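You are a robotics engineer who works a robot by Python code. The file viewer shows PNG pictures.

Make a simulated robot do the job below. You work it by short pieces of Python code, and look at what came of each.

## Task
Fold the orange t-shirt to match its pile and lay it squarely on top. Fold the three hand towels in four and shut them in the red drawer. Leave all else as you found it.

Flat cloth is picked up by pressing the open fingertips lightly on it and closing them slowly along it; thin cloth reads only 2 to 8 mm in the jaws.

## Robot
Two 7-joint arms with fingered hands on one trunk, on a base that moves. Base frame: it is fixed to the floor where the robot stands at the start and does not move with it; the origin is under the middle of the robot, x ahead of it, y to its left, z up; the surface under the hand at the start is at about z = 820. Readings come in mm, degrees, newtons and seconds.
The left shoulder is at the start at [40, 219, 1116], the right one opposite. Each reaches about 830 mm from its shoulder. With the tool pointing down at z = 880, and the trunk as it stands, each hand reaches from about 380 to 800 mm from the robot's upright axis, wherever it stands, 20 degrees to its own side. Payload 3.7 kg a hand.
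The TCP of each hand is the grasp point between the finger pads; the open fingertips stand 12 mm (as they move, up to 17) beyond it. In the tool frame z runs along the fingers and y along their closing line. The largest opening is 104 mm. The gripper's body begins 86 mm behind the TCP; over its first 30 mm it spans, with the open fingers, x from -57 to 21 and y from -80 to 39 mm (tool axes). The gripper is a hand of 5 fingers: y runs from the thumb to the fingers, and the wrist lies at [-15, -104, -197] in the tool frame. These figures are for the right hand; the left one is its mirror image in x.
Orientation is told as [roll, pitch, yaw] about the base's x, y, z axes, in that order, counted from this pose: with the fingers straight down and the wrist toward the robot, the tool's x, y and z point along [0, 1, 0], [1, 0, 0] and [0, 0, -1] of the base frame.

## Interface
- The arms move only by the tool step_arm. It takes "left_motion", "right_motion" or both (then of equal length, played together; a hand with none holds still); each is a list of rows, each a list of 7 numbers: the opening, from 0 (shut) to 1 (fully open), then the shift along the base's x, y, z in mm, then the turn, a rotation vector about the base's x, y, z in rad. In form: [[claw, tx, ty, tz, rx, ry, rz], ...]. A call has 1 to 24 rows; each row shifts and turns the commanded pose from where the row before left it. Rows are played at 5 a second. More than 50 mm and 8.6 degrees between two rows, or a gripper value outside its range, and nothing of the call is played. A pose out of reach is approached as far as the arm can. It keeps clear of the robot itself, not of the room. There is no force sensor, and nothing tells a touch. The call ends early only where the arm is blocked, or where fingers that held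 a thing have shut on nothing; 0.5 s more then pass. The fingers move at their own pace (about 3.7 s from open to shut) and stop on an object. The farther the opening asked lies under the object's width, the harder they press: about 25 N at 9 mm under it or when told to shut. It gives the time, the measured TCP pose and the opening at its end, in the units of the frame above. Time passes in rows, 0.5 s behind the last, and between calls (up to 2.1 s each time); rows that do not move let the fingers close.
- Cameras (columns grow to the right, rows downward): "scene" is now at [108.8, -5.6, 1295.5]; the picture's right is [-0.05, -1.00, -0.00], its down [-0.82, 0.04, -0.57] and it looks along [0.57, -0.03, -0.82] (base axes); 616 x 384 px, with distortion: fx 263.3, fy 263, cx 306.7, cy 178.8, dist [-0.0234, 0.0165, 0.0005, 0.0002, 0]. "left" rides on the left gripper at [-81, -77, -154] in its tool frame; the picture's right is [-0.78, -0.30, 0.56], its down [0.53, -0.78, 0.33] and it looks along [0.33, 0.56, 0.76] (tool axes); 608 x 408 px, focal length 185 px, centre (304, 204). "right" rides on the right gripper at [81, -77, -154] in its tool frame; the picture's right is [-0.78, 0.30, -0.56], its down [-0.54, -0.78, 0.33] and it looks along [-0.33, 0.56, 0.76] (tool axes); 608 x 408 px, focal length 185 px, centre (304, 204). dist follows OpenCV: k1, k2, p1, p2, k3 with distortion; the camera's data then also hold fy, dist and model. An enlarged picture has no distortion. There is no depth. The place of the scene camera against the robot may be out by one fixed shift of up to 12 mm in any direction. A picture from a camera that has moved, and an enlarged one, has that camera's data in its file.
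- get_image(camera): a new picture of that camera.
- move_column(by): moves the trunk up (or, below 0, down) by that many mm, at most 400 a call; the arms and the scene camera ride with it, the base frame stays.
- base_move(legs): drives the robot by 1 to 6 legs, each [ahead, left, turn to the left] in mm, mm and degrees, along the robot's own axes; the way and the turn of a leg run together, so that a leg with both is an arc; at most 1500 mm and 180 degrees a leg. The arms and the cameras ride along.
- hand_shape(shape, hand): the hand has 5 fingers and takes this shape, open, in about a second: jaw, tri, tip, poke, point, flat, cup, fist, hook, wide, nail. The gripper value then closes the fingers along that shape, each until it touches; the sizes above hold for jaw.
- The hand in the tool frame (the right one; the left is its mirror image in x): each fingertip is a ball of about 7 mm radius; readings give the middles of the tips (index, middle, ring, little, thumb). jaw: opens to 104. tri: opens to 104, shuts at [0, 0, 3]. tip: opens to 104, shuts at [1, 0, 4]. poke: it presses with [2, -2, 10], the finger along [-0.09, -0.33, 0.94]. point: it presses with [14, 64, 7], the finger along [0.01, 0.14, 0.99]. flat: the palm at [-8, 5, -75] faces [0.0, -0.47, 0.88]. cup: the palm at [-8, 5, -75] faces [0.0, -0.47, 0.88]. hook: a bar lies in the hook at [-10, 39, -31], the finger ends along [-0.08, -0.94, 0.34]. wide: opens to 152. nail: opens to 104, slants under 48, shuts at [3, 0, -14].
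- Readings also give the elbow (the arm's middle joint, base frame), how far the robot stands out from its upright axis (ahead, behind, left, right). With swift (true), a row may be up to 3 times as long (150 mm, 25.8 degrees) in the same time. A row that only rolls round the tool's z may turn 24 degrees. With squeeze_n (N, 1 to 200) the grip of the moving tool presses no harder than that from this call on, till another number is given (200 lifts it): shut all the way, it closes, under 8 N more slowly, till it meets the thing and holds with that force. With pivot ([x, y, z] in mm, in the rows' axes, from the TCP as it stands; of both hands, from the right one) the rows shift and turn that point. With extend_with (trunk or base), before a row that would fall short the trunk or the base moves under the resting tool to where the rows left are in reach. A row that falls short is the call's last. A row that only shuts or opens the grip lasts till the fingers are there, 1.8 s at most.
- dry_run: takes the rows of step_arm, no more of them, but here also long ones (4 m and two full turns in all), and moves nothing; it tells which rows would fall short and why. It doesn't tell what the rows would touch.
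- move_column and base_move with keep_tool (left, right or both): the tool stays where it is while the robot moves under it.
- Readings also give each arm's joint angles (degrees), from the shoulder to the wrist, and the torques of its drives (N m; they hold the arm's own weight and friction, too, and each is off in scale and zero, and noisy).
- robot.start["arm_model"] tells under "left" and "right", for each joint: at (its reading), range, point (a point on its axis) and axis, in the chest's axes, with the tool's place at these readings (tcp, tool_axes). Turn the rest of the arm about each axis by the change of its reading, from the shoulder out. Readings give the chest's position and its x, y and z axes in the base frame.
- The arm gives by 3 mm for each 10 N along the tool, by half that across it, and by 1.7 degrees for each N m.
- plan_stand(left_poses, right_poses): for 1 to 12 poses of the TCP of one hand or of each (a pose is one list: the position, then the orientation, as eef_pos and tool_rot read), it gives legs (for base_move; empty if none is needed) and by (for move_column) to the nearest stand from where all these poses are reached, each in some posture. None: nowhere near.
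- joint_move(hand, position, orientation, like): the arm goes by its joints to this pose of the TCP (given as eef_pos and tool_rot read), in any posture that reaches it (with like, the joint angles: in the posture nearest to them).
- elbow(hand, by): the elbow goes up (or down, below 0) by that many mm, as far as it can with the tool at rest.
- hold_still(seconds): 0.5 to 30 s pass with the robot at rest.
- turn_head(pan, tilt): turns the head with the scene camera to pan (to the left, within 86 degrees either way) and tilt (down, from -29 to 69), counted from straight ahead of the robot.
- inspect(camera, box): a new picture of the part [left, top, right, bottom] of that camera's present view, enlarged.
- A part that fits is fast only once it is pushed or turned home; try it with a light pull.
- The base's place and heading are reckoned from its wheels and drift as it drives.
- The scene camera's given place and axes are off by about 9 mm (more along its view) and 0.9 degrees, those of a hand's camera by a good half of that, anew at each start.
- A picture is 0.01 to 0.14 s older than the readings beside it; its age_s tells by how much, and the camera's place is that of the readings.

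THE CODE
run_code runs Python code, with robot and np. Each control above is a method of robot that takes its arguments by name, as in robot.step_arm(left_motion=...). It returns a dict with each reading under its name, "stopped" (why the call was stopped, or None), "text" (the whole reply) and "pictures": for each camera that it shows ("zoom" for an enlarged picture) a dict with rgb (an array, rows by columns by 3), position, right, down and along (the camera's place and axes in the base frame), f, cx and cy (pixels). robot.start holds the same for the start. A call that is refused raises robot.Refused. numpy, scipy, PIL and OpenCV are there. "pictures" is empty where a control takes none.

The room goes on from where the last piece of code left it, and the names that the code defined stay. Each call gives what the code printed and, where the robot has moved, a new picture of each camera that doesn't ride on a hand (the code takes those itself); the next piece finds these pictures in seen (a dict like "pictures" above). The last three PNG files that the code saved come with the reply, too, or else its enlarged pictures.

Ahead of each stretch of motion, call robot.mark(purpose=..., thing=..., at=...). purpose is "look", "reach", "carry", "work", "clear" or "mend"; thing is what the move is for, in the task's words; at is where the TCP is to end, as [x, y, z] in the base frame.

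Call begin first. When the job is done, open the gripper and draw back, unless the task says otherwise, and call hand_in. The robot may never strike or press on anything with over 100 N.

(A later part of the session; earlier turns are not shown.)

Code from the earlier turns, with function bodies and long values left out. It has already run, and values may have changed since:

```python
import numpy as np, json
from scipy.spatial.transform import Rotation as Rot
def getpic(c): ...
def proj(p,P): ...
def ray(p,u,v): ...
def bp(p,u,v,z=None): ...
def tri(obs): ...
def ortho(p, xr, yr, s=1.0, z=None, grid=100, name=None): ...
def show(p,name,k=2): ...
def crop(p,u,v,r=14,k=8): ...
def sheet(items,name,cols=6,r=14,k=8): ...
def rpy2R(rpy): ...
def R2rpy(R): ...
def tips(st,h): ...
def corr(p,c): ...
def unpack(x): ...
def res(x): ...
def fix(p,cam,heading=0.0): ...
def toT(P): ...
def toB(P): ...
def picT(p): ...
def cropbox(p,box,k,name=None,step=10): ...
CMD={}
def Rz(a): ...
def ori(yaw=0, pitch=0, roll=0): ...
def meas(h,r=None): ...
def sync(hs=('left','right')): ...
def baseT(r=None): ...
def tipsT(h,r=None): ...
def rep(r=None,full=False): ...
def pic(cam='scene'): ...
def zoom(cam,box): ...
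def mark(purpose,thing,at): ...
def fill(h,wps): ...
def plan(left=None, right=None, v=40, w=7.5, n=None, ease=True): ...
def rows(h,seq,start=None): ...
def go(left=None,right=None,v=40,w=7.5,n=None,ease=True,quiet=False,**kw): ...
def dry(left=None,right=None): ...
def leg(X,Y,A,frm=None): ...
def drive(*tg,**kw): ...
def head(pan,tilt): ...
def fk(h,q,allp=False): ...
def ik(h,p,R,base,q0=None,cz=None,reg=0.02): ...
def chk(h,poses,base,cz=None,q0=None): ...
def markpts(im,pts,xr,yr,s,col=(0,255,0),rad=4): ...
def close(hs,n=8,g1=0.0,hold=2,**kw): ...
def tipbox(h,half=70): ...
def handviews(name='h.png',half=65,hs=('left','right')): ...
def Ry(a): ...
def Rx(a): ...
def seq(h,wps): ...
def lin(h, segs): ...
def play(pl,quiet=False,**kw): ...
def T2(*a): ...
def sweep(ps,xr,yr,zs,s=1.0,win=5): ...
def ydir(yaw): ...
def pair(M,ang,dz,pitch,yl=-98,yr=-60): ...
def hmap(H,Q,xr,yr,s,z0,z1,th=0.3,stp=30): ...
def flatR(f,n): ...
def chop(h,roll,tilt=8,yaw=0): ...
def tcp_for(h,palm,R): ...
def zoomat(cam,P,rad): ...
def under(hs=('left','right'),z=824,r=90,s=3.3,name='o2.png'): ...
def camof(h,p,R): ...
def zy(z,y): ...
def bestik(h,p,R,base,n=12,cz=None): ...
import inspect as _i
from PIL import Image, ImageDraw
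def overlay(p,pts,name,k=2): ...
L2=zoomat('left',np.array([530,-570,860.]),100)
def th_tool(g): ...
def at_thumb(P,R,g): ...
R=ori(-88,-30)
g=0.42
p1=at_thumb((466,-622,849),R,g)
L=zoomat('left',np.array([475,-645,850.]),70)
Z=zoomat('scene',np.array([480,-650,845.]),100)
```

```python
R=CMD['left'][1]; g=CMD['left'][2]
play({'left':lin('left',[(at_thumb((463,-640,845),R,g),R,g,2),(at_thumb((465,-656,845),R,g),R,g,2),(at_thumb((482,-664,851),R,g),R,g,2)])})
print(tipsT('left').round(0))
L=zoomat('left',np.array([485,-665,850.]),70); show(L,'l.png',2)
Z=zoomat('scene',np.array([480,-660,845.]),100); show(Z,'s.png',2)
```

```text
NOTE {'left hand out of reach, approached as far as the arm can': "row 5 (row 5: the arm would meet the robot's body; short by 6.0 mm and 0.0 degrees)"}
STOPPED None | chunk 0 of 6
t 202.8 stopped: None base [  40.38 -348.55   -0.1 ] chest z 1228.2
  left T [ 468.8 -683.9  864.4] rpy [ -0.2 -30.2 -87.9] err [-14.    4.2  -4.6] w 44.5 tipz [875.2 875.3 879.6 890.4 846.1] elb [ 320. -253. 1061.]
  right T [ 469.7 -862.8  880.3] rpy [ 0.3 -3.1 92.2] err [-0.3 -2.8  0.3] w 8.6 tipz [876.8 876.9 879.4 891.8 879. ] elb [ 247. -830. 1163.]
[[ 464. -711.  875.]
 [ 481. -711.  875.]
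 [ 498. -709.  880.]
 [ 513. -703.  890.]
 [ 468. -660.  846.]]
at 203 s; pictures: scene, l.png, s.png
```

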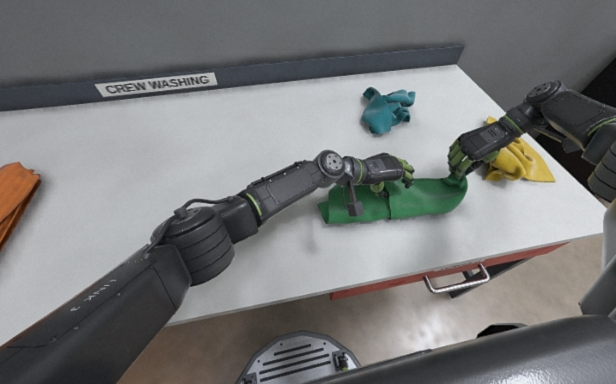

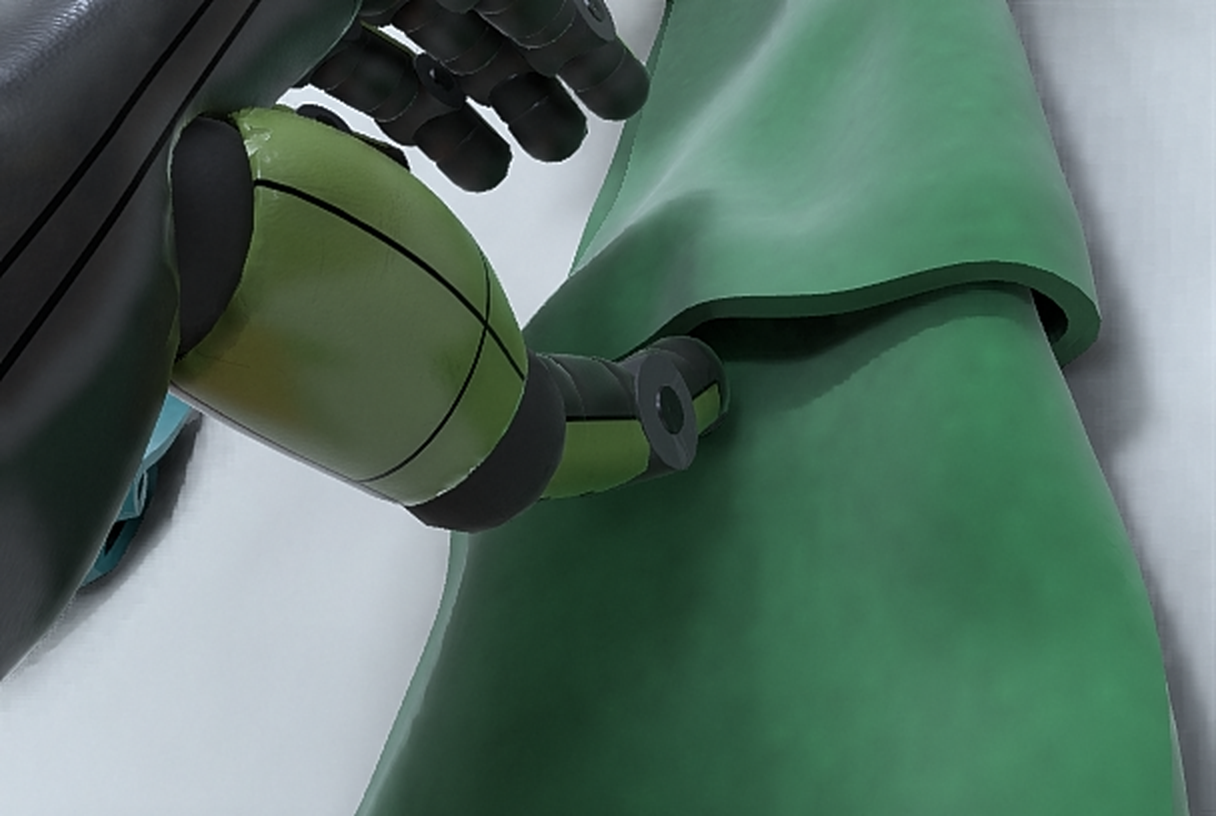

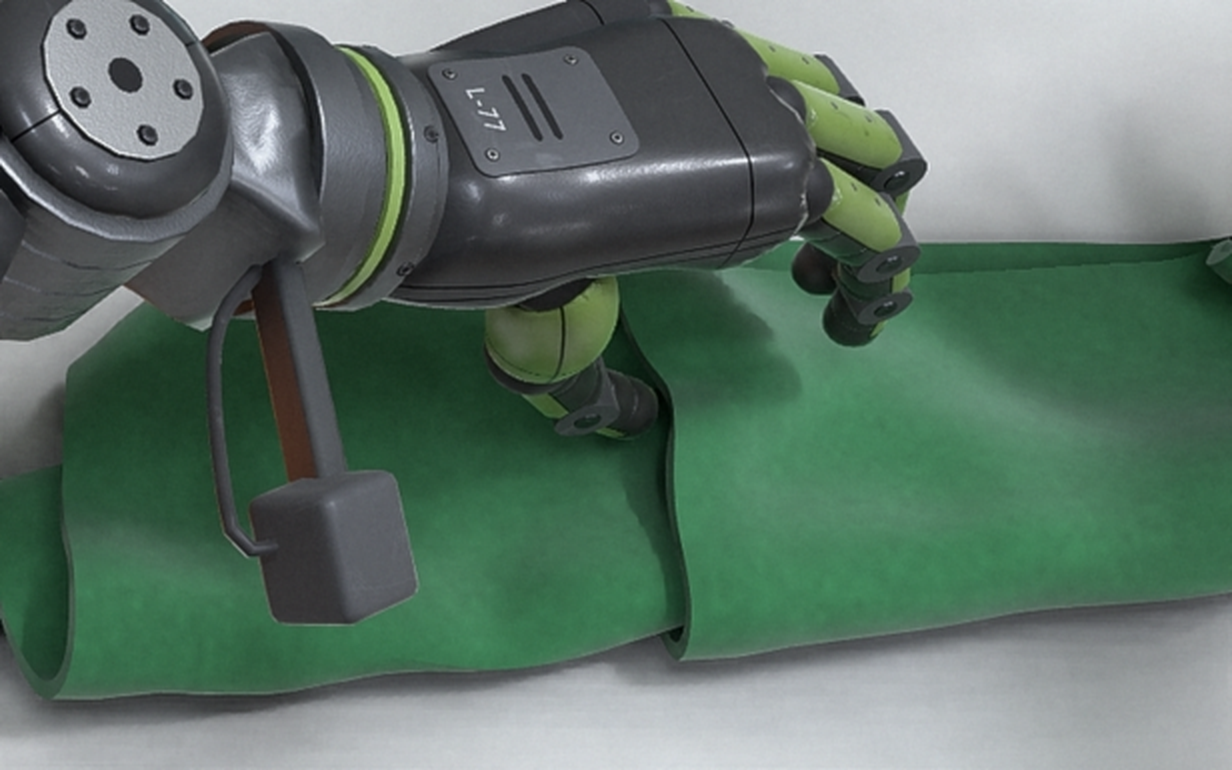

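```python
R=CMD['left'][1]
print(CMD['left'][0],CMD['left'][2])
rows=[]
for i,(g,z) in enumerate(zip(np.linspace(0.37,0.2,5),[844,843,843,843,843])):
    rows.append((at_thumb((470,-659,z),R,g),R,g))
mark('reach','green towel',rows[-1][0])
play({'left':rows},squeeze_n=12)
print(tipsT('left').round(0))
L=zoomat('left',np.array([480,-670,850.]),70); show(L,'l.png',2)
Z=zoomat('scene',np.array([480,-660,845.]),100); show(Z,'s.png',2)
```

```text
[ 468.84 -683.9   864.4 ] 0.42
Traceback (most recent call last):
  File "code100", line 7, in <module>
    play({'left':rows},squeeze_n=12)
    ~~~~^^^^^^^^^^^^^^^^^^^^^^^^^^^^
  File "code25", line 5, in play
    a={h+'_motion':rows(h,s[i:i+m]) for h,s in pl.items()}
                   ~~~~^^^^^^^^^^^^
TypeError: 'list' object is not callable
at 203 s; pictures: none, as the robot has not moved
```

```python
import types
HELP={k:v for k,v in globals().items() if isinstance(v,types.FunctionType)}
def rows(h,seq,start=None):
    p,R,g=start or CMD[h]; out=[]
    for p2,R2,g2 in seq:
        out.append([float(np.clip(g2,0,1))]+[float(a) for a in toB(p2-p)]+[float(a) for a in toB(Rot.from_matrix(R2@R.T).as_rotvec())]); p,R=p2,R2
    return out
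HELP['rows']=rows
R=CMD['left'][1]
sq=[(at_thumb((470,-659,z),R,g),R,g) for g,z in zip(np.linspace(0.37,0.2,5),[844,843,843,843,843])]
mark('reach','green towel',sq[-1][0])
play({'left':sq},squeeze_n=12)
print(tipsT('left').round(0))
L=zoomat('left',np.array([480,-670,850.]),70); show(L,'l.png',2)
Z=zoomat('scene',np.array([480,-660,845.]),100); show(Z,'s.png',2)
```

```text
t 204.2 stopped: None base [  40.38 -348.55   -0.1 ] chest z 1228.2
  left T [ 470.6 -673.   855. ] rpy [ -0.3 -30.2 -87.8] err [ 0.   0.1 -0.3] w 21.6 tipz [859.4 860.9 861.2 872.9 845.2] elb [ 320. -245. 1054.]
  right T [ 469.6 -862.7  880.3] rpy [ 0.2 -3.1 92.2] err [-0.1  0.   0. ] w 8.6 tipz [876.8 876.9 879.5 891.9 879. ] elb [ 247. -830. 1163.]
[[ 465. -687.  859.]
 [ 482. -688.  861.]
 [ 499. -683.  861.]
 [ 513. -678.  873.]
 [ 469. -659.  845.]]
at 205 s; pictures: scene, l.png, s.png
```

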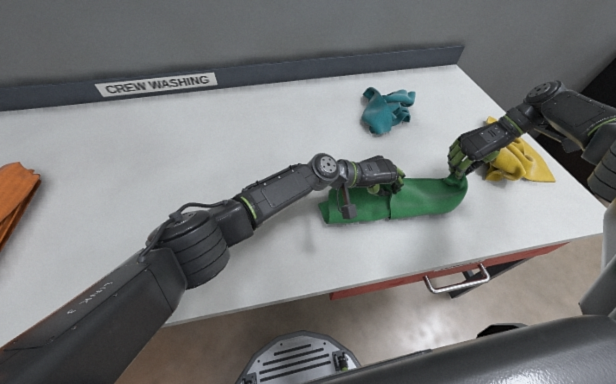

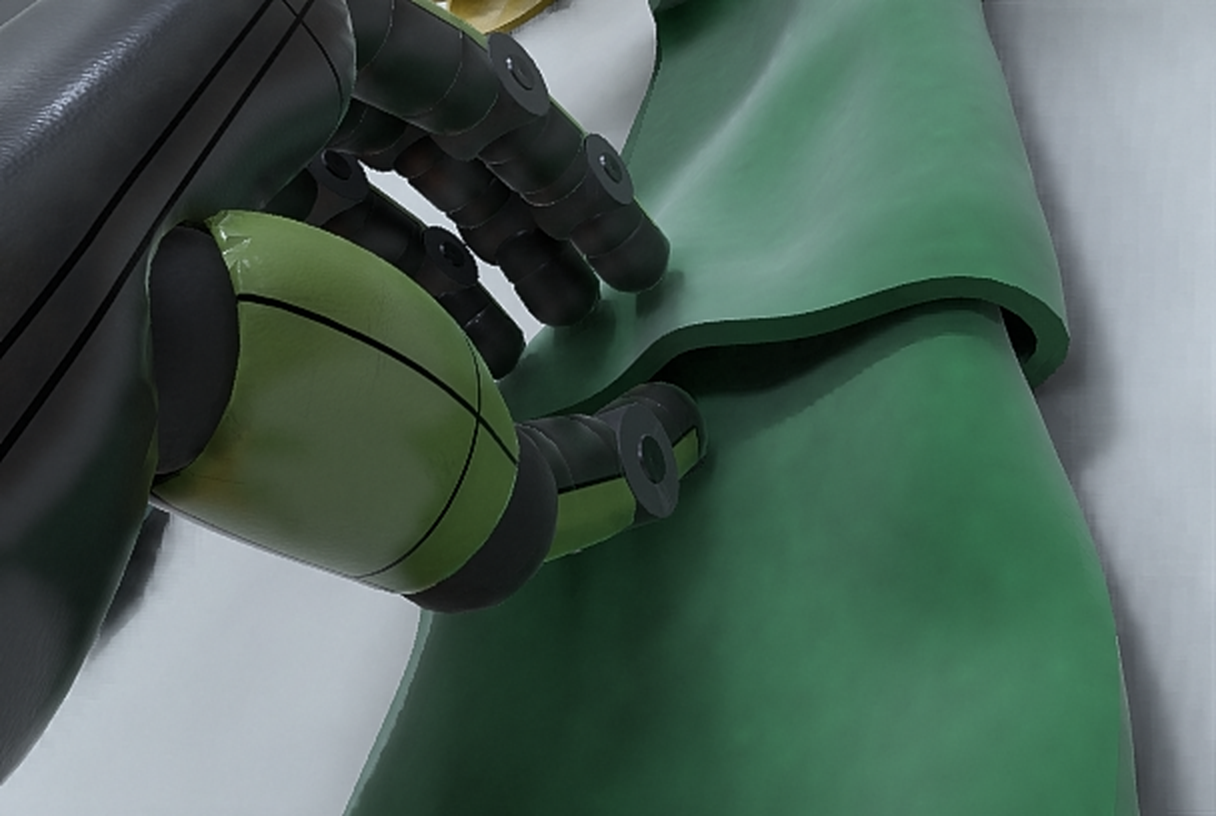

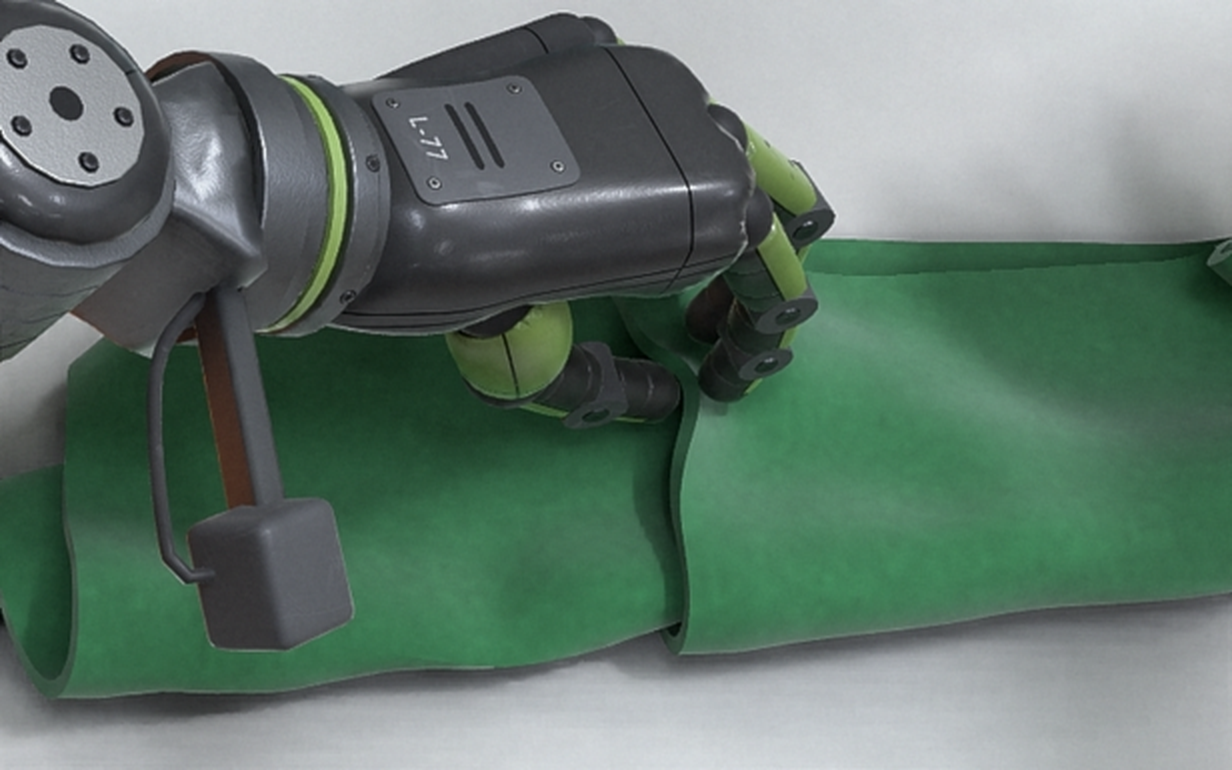

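```python
R=CMD['left'][1]
p0=CMD['left'][0].copy()
sq=[(p0+np.array(d),R,g) for d,g in zip([(0,-1,-2),(0,-2,-3),(0,-2,-3),(0,-2,-2),(0,-2,-2),(0,-2,-2)],[0.15,0.1,0.05,0,0,0])]
play({'left':sq},squeeze_n=15)
print(tipsT('left').round(0))
L=zoomat('left',np.array([480,-670,850.]),60); show(L,'l.png',2)
Z=zoomat('scene',np.array([480,-660,845.]),80); show(Z,'s.png',2)
```

```text
t 206.9 stopped: None base [  40.38 -348.55   -0.1 ] chest z 1228.2
  left T [ 470.6 -675.   853.7] rpy [ -0.3 -30.2 -87.9] err [0.1 0.1 0.4] w 3.0 tipz [855.1 853.9 855.2 866.6 851.5] elb [ 318. -249. 1054.]
  right T [ 469.6 -862.7  880.2] rpy [ 0.3 -3.1 92.2] err [-0.1  0.  -0.1] w 8.6 tipz [876.7 876.8 879.3 891.7 878.9] elb [ 247. -830. 1163.]
[[ 465. -685.  855.]
 [ 482. -681.  854.]
 [ 499. -677.  855.]
 [ 514. -672.  867.]
 [ 469. -672.  851.]]
at 207 s; pictures: scene, l.png, s.png
```

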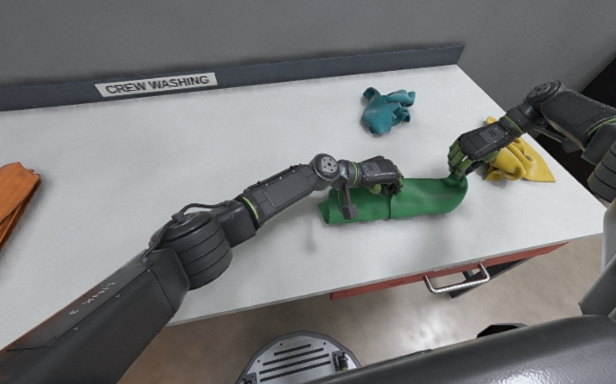

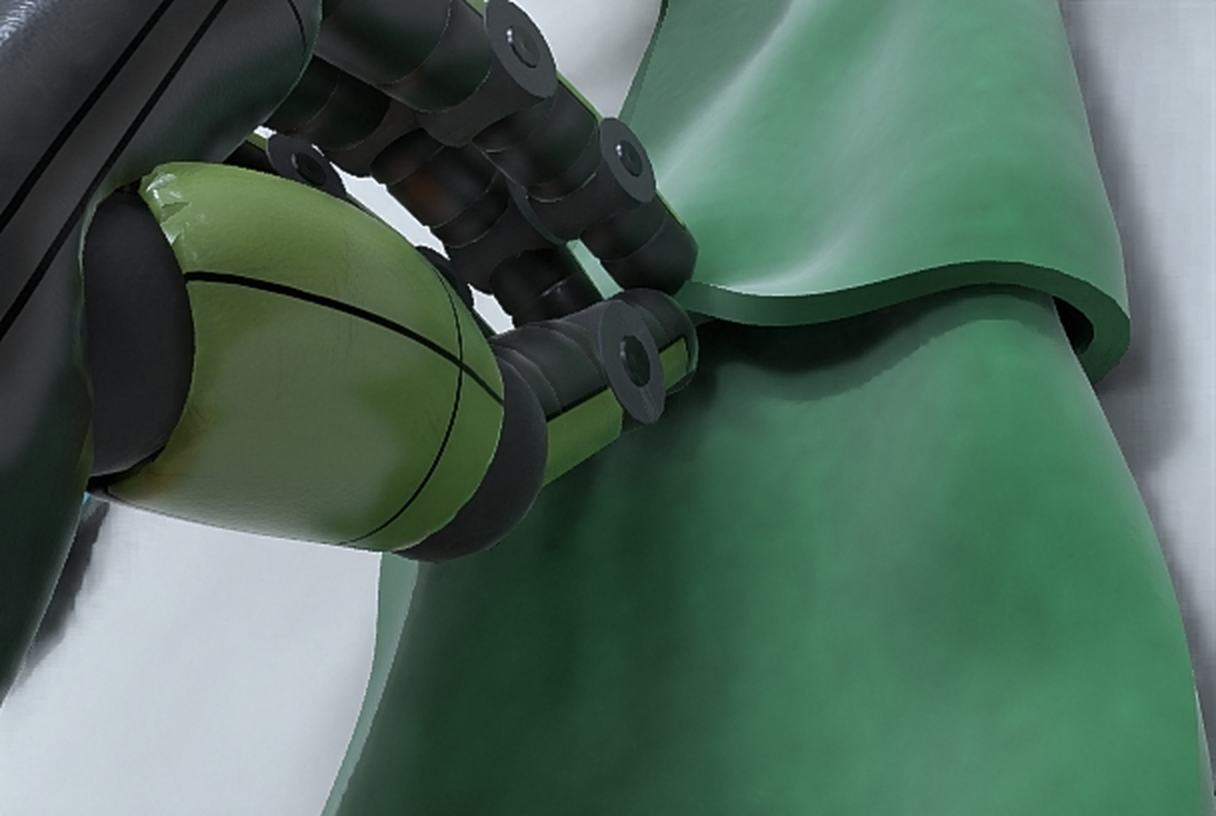

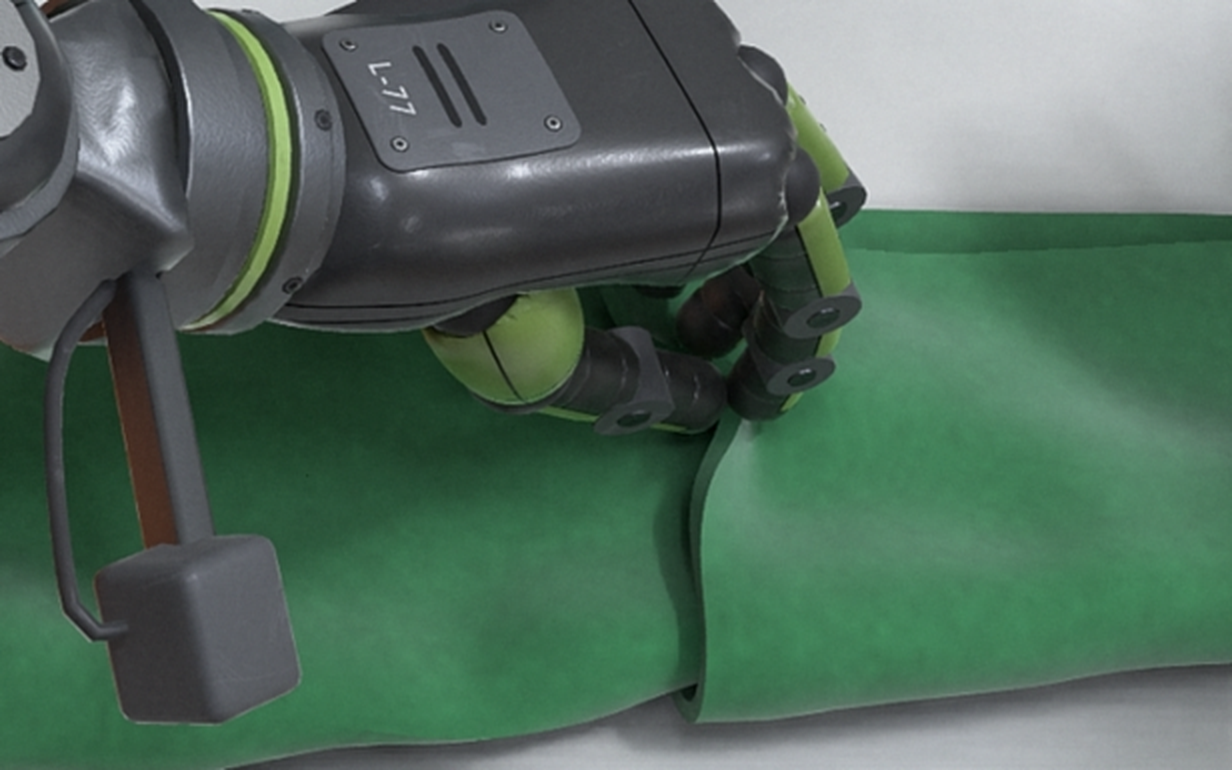

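```python
mark('work','green towel',(475,-635,930))
go(left=[((475,-635,930),ori(-80,-24),0)],right=[((472,-845,930),ori(75,-6),0)],v=20)
L=zoomat('left',meas('left')[0],80); show(L,'l.png',2)
Z=zoomat('scene',np.array([480,-700,880.]),220); show(Z,'s.png',2)
```

```text
t 208.8 stopped: None base [  40.38 -348.55   -0.1 ] chest z 1228.3
  left T [ 475.8 -634.5  930.2] rpy [  0.  -23.7 -79.9] err [0.8 0.5 0.2] w 1.4 tipz [930.9 929.3 930.2 942.7 928.3] elb [ 387. -188. 1166.]
  right T [ 472.  -844.5  929.5] rpy [ 0.  -6.4 74.8] err [-0.   0.5 -0.5] w 8.6 tipz [926.7 926.8 929.2 941.7 928.2] elb [ 186. -865. 1195.]
at 209 s; pictures: scene, l.png, s.png
```

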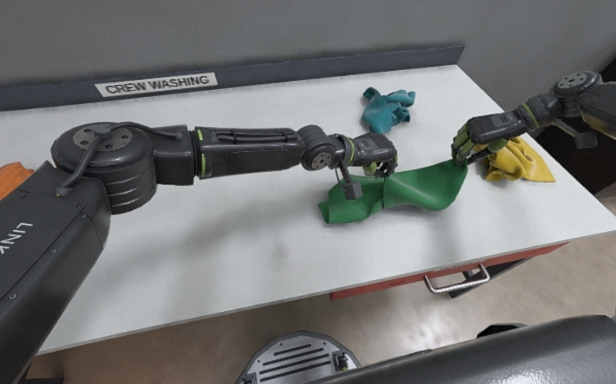

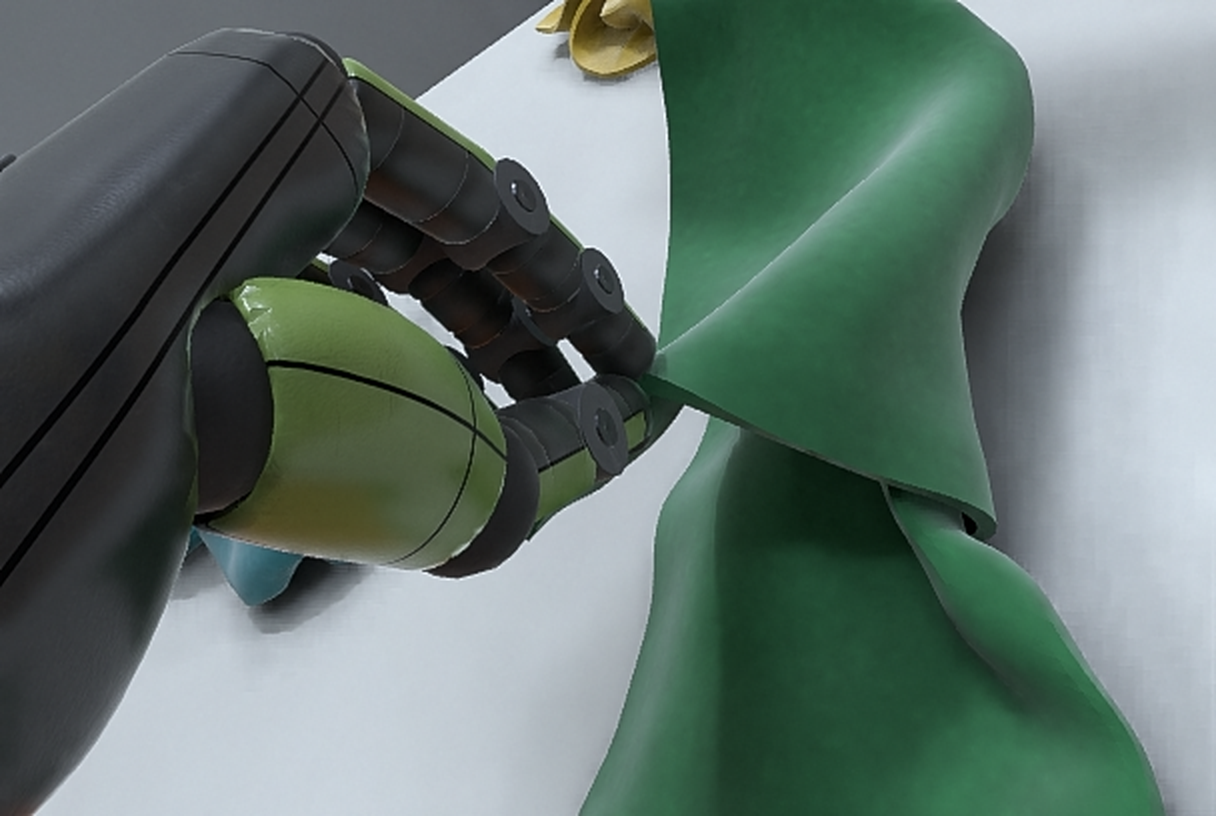

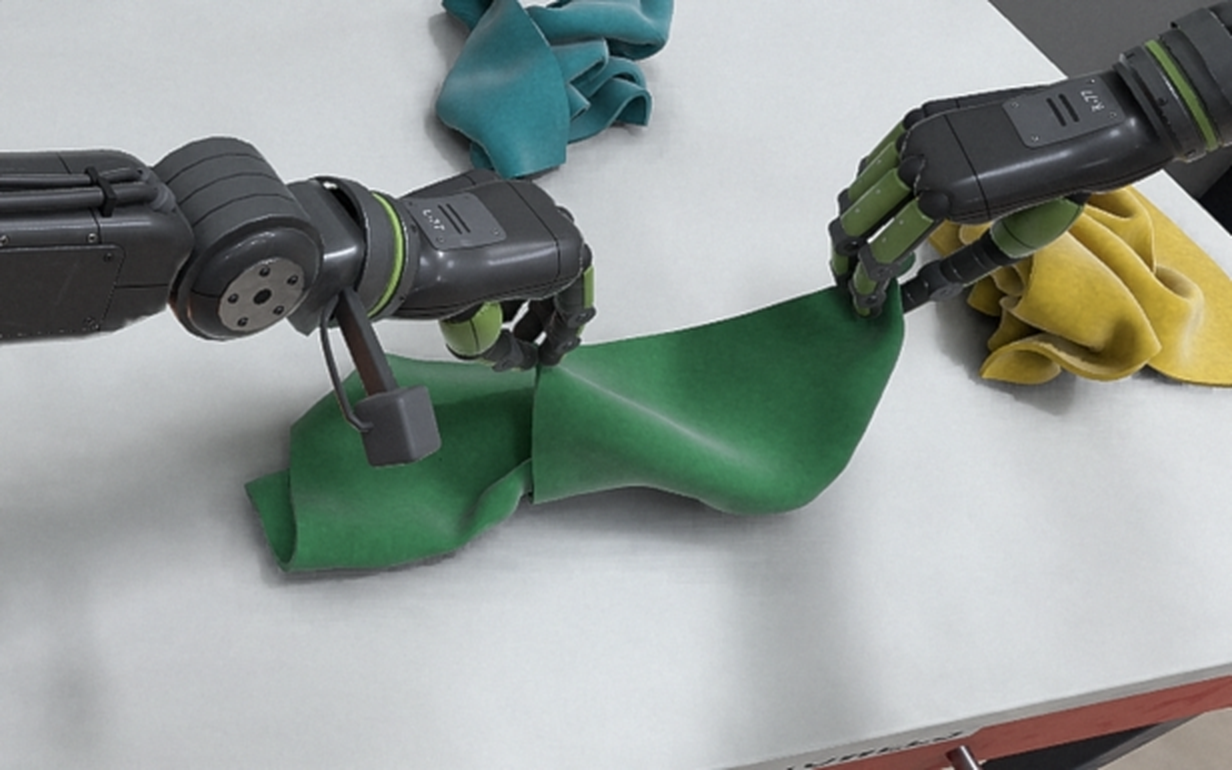

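```python
Lw=[((490,-520,1060),ori(-72,-22),0),((540,-300,1250),ori(-62,-20),0)]
Rw=[((490,-745,1060),ori(60,-12),0),((540,-535,1260),ori(42,-16),0)]
dry(left=Lw,right=Rw)
mark('work','green towel',Lw[-1][0])
go(left=Lw,right=Rw,v=32)
S=pic('scene'); show(S,'s.png',2)
L=pic('left'); show(L,'l.png',2)
Rr=pic('right'); show(Rr,'r.png',2)
```

```text
every row is in reach
left fingertips at the last pose, as now bent (base frame): [[605.0, -142.0, 1249.0], [616.0, -127.0, 1249.0], [625.0, -112.0, 1251.0], [634.0, -101.0, 1263.0], [601.0, -129.0, 1248.0]]
right fingertips at the last pose, as now bent (base frame): [[672.0, -342.0, 1259.0], [686.0, -352.0, 1259.0], [698.0, -364.0, 1261.0], [709.0, -373.0, 1274.0], [667.0, -360.0, 1257.0]]
t 213.3 stopped: None base [  40.38 -348.55   -0.1 ] chest z 1229.3
  left T [ 540.5 -299.8 1249.7] rpy [  0.3 -19.6 -62.3] err [ 0.5  0.2 -0.3] w 1.4 tipz [1249.7 1248.4 1249.7 1262.5 1248. ] elb [ 315.   76. 1296.]
  right T [ 539.2 -534.2 1259.1] rpy [  0.  -16.2  42. ] err [-0.8  0.8 -0.9] w 8.6 tipz [1258.4 1258.  1260.  1272.3 1256.8] elb [ 247. -832. 1284.]
at 214 s; pictures: scene, s.png, l.png, r.png
```

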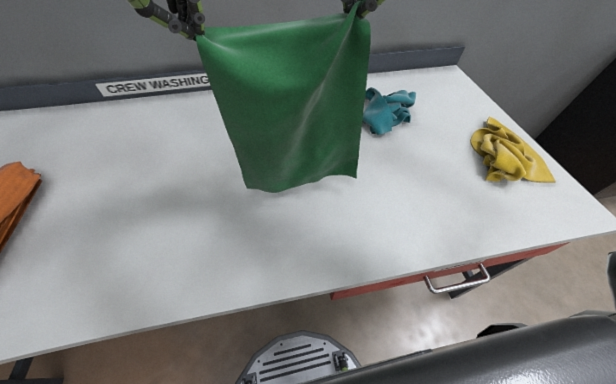

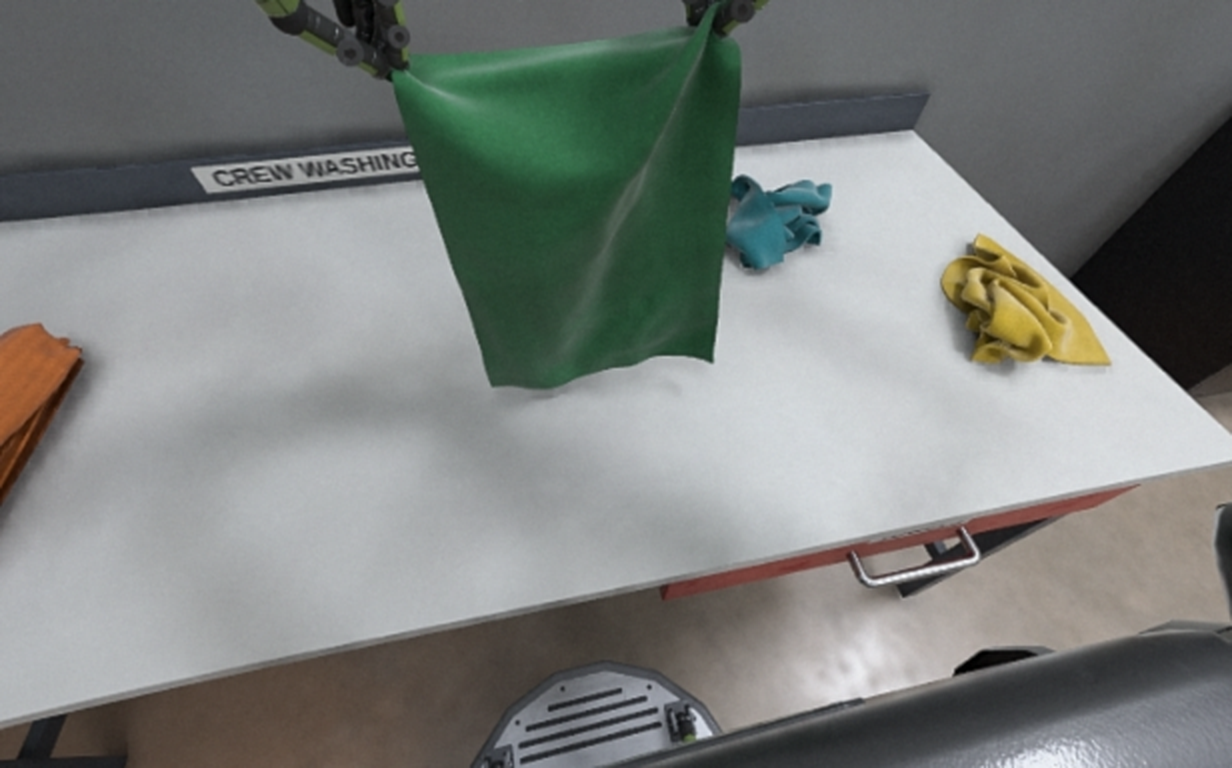

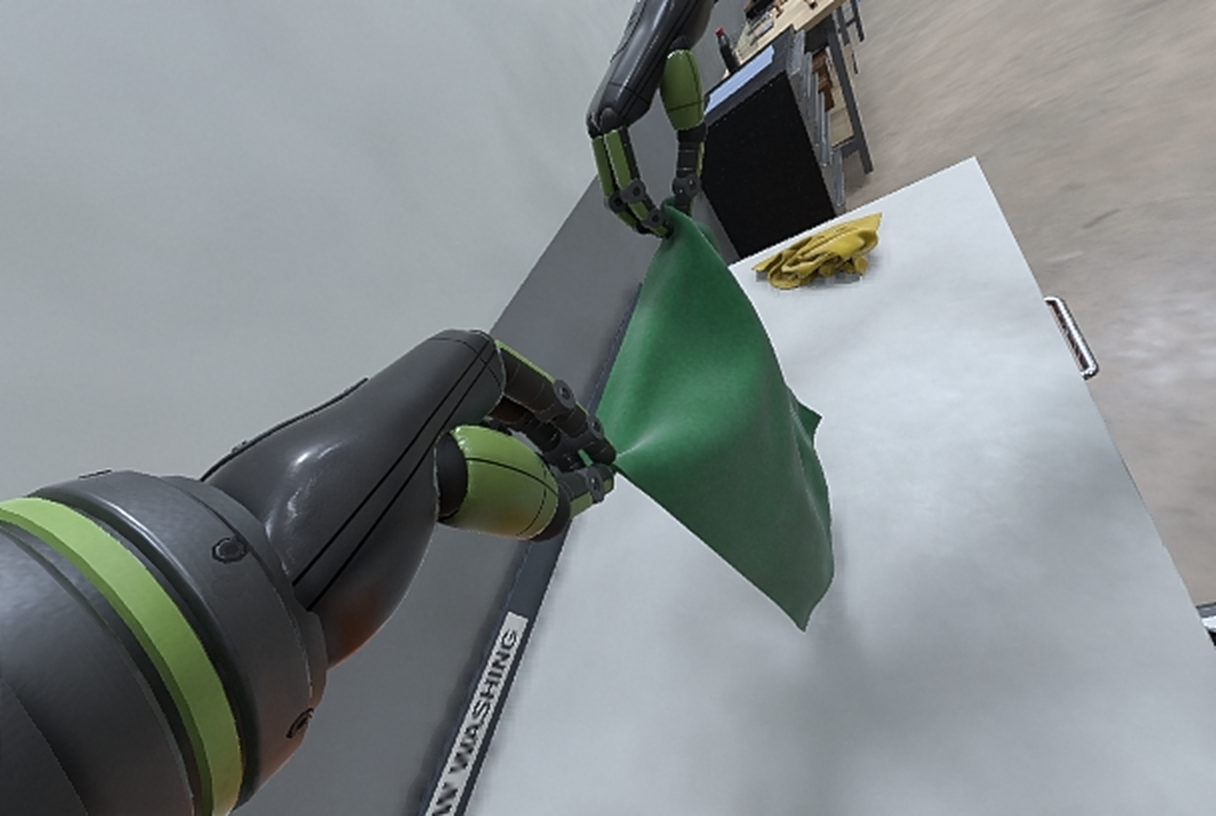

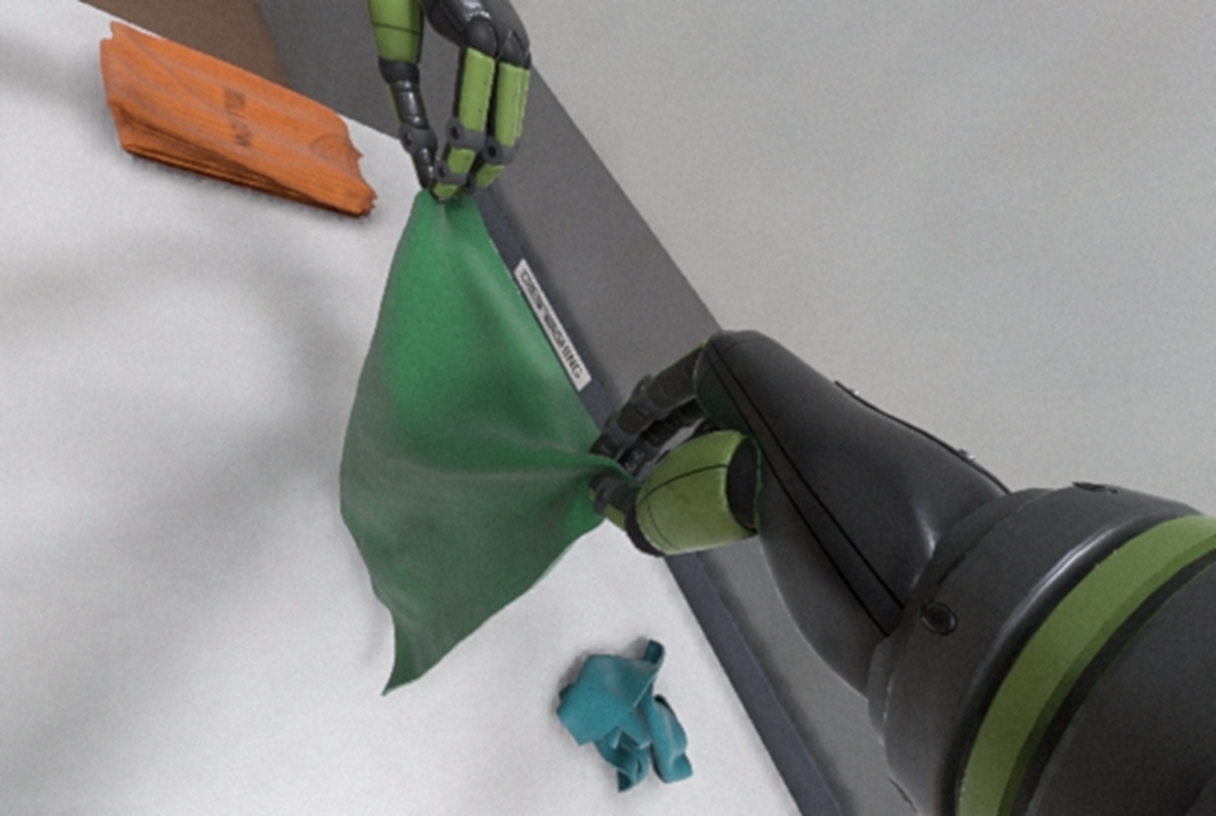

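```python
print('D',T2((S,492,386),(L,806,630)))
print('C',T2((S,713,362),(L,821,417),(Rr,384,694)))
Z=zoomat('scene',np.array([560,-410,1200.]),170); show(Z,'s.png',2)
R2=zoomat('right',meas('right')[0],100); show(R2,'r.png',2)
L2=zoomat('left',meas('left')[0],70); show(L2,'l.png',2)
```

```text
D (array([ 568., -311.,  834.]), array([8.6, 8.6]))
C (array([ 526., -592.,  868.]), array([ 8.1, 14.6,  7.5]))
at 217 s; pictures: s.png, r.png, l.png
```

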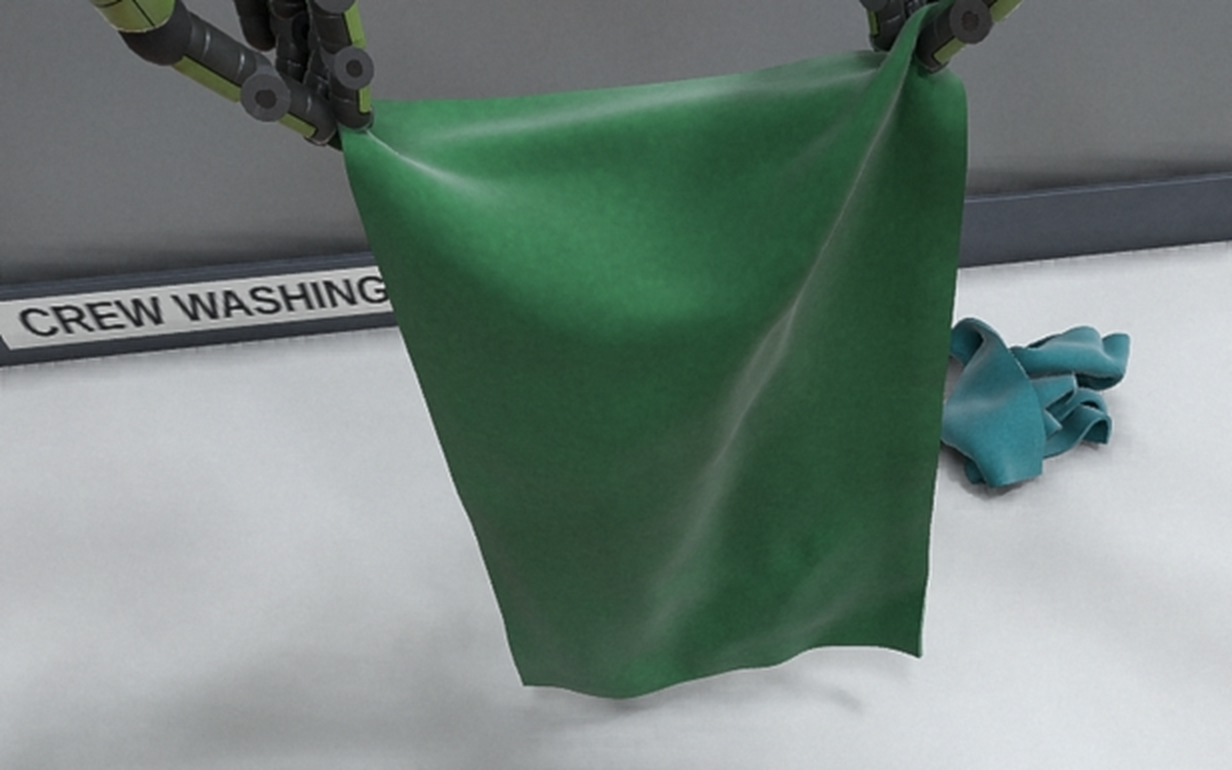

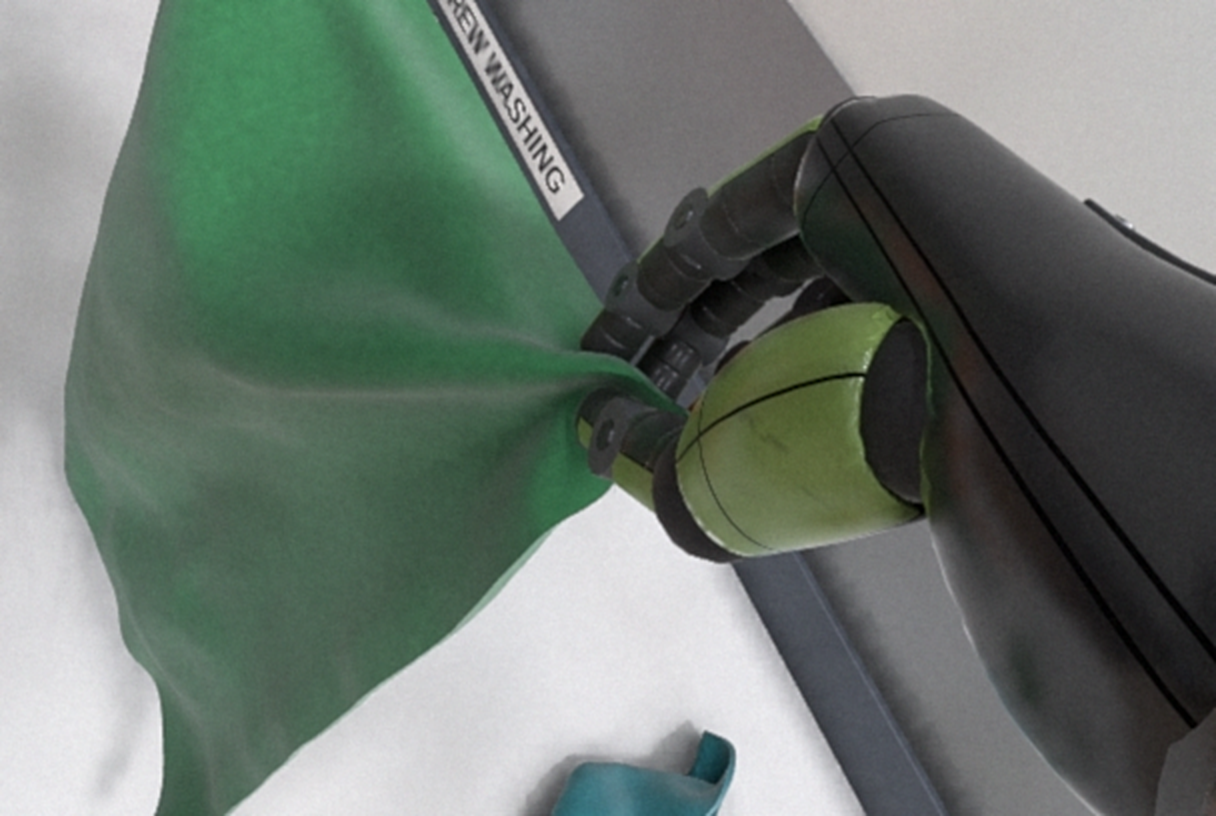

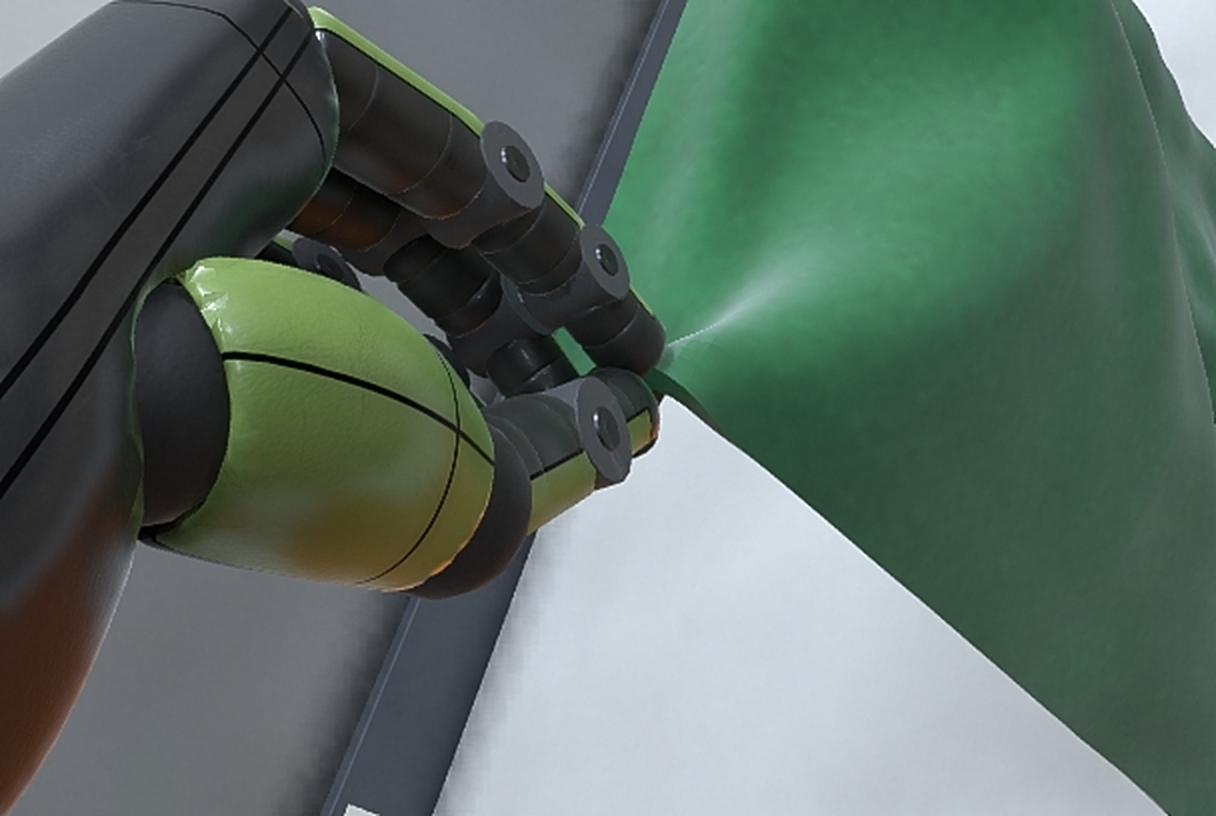

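```python
S=zoomat('scene',np.array([540,-440,870.]),200); show(S,'s.png',2)
L=zoomat('left',np.array([540,-400,870.]),200); show(L,'l.png',2)
Rr=zoomat('right',np.array([540,-440,870.]),200); show(Rr,'r.png',2)
```

```text
at 217 s; pictures: s.png, l.png, r.png
```

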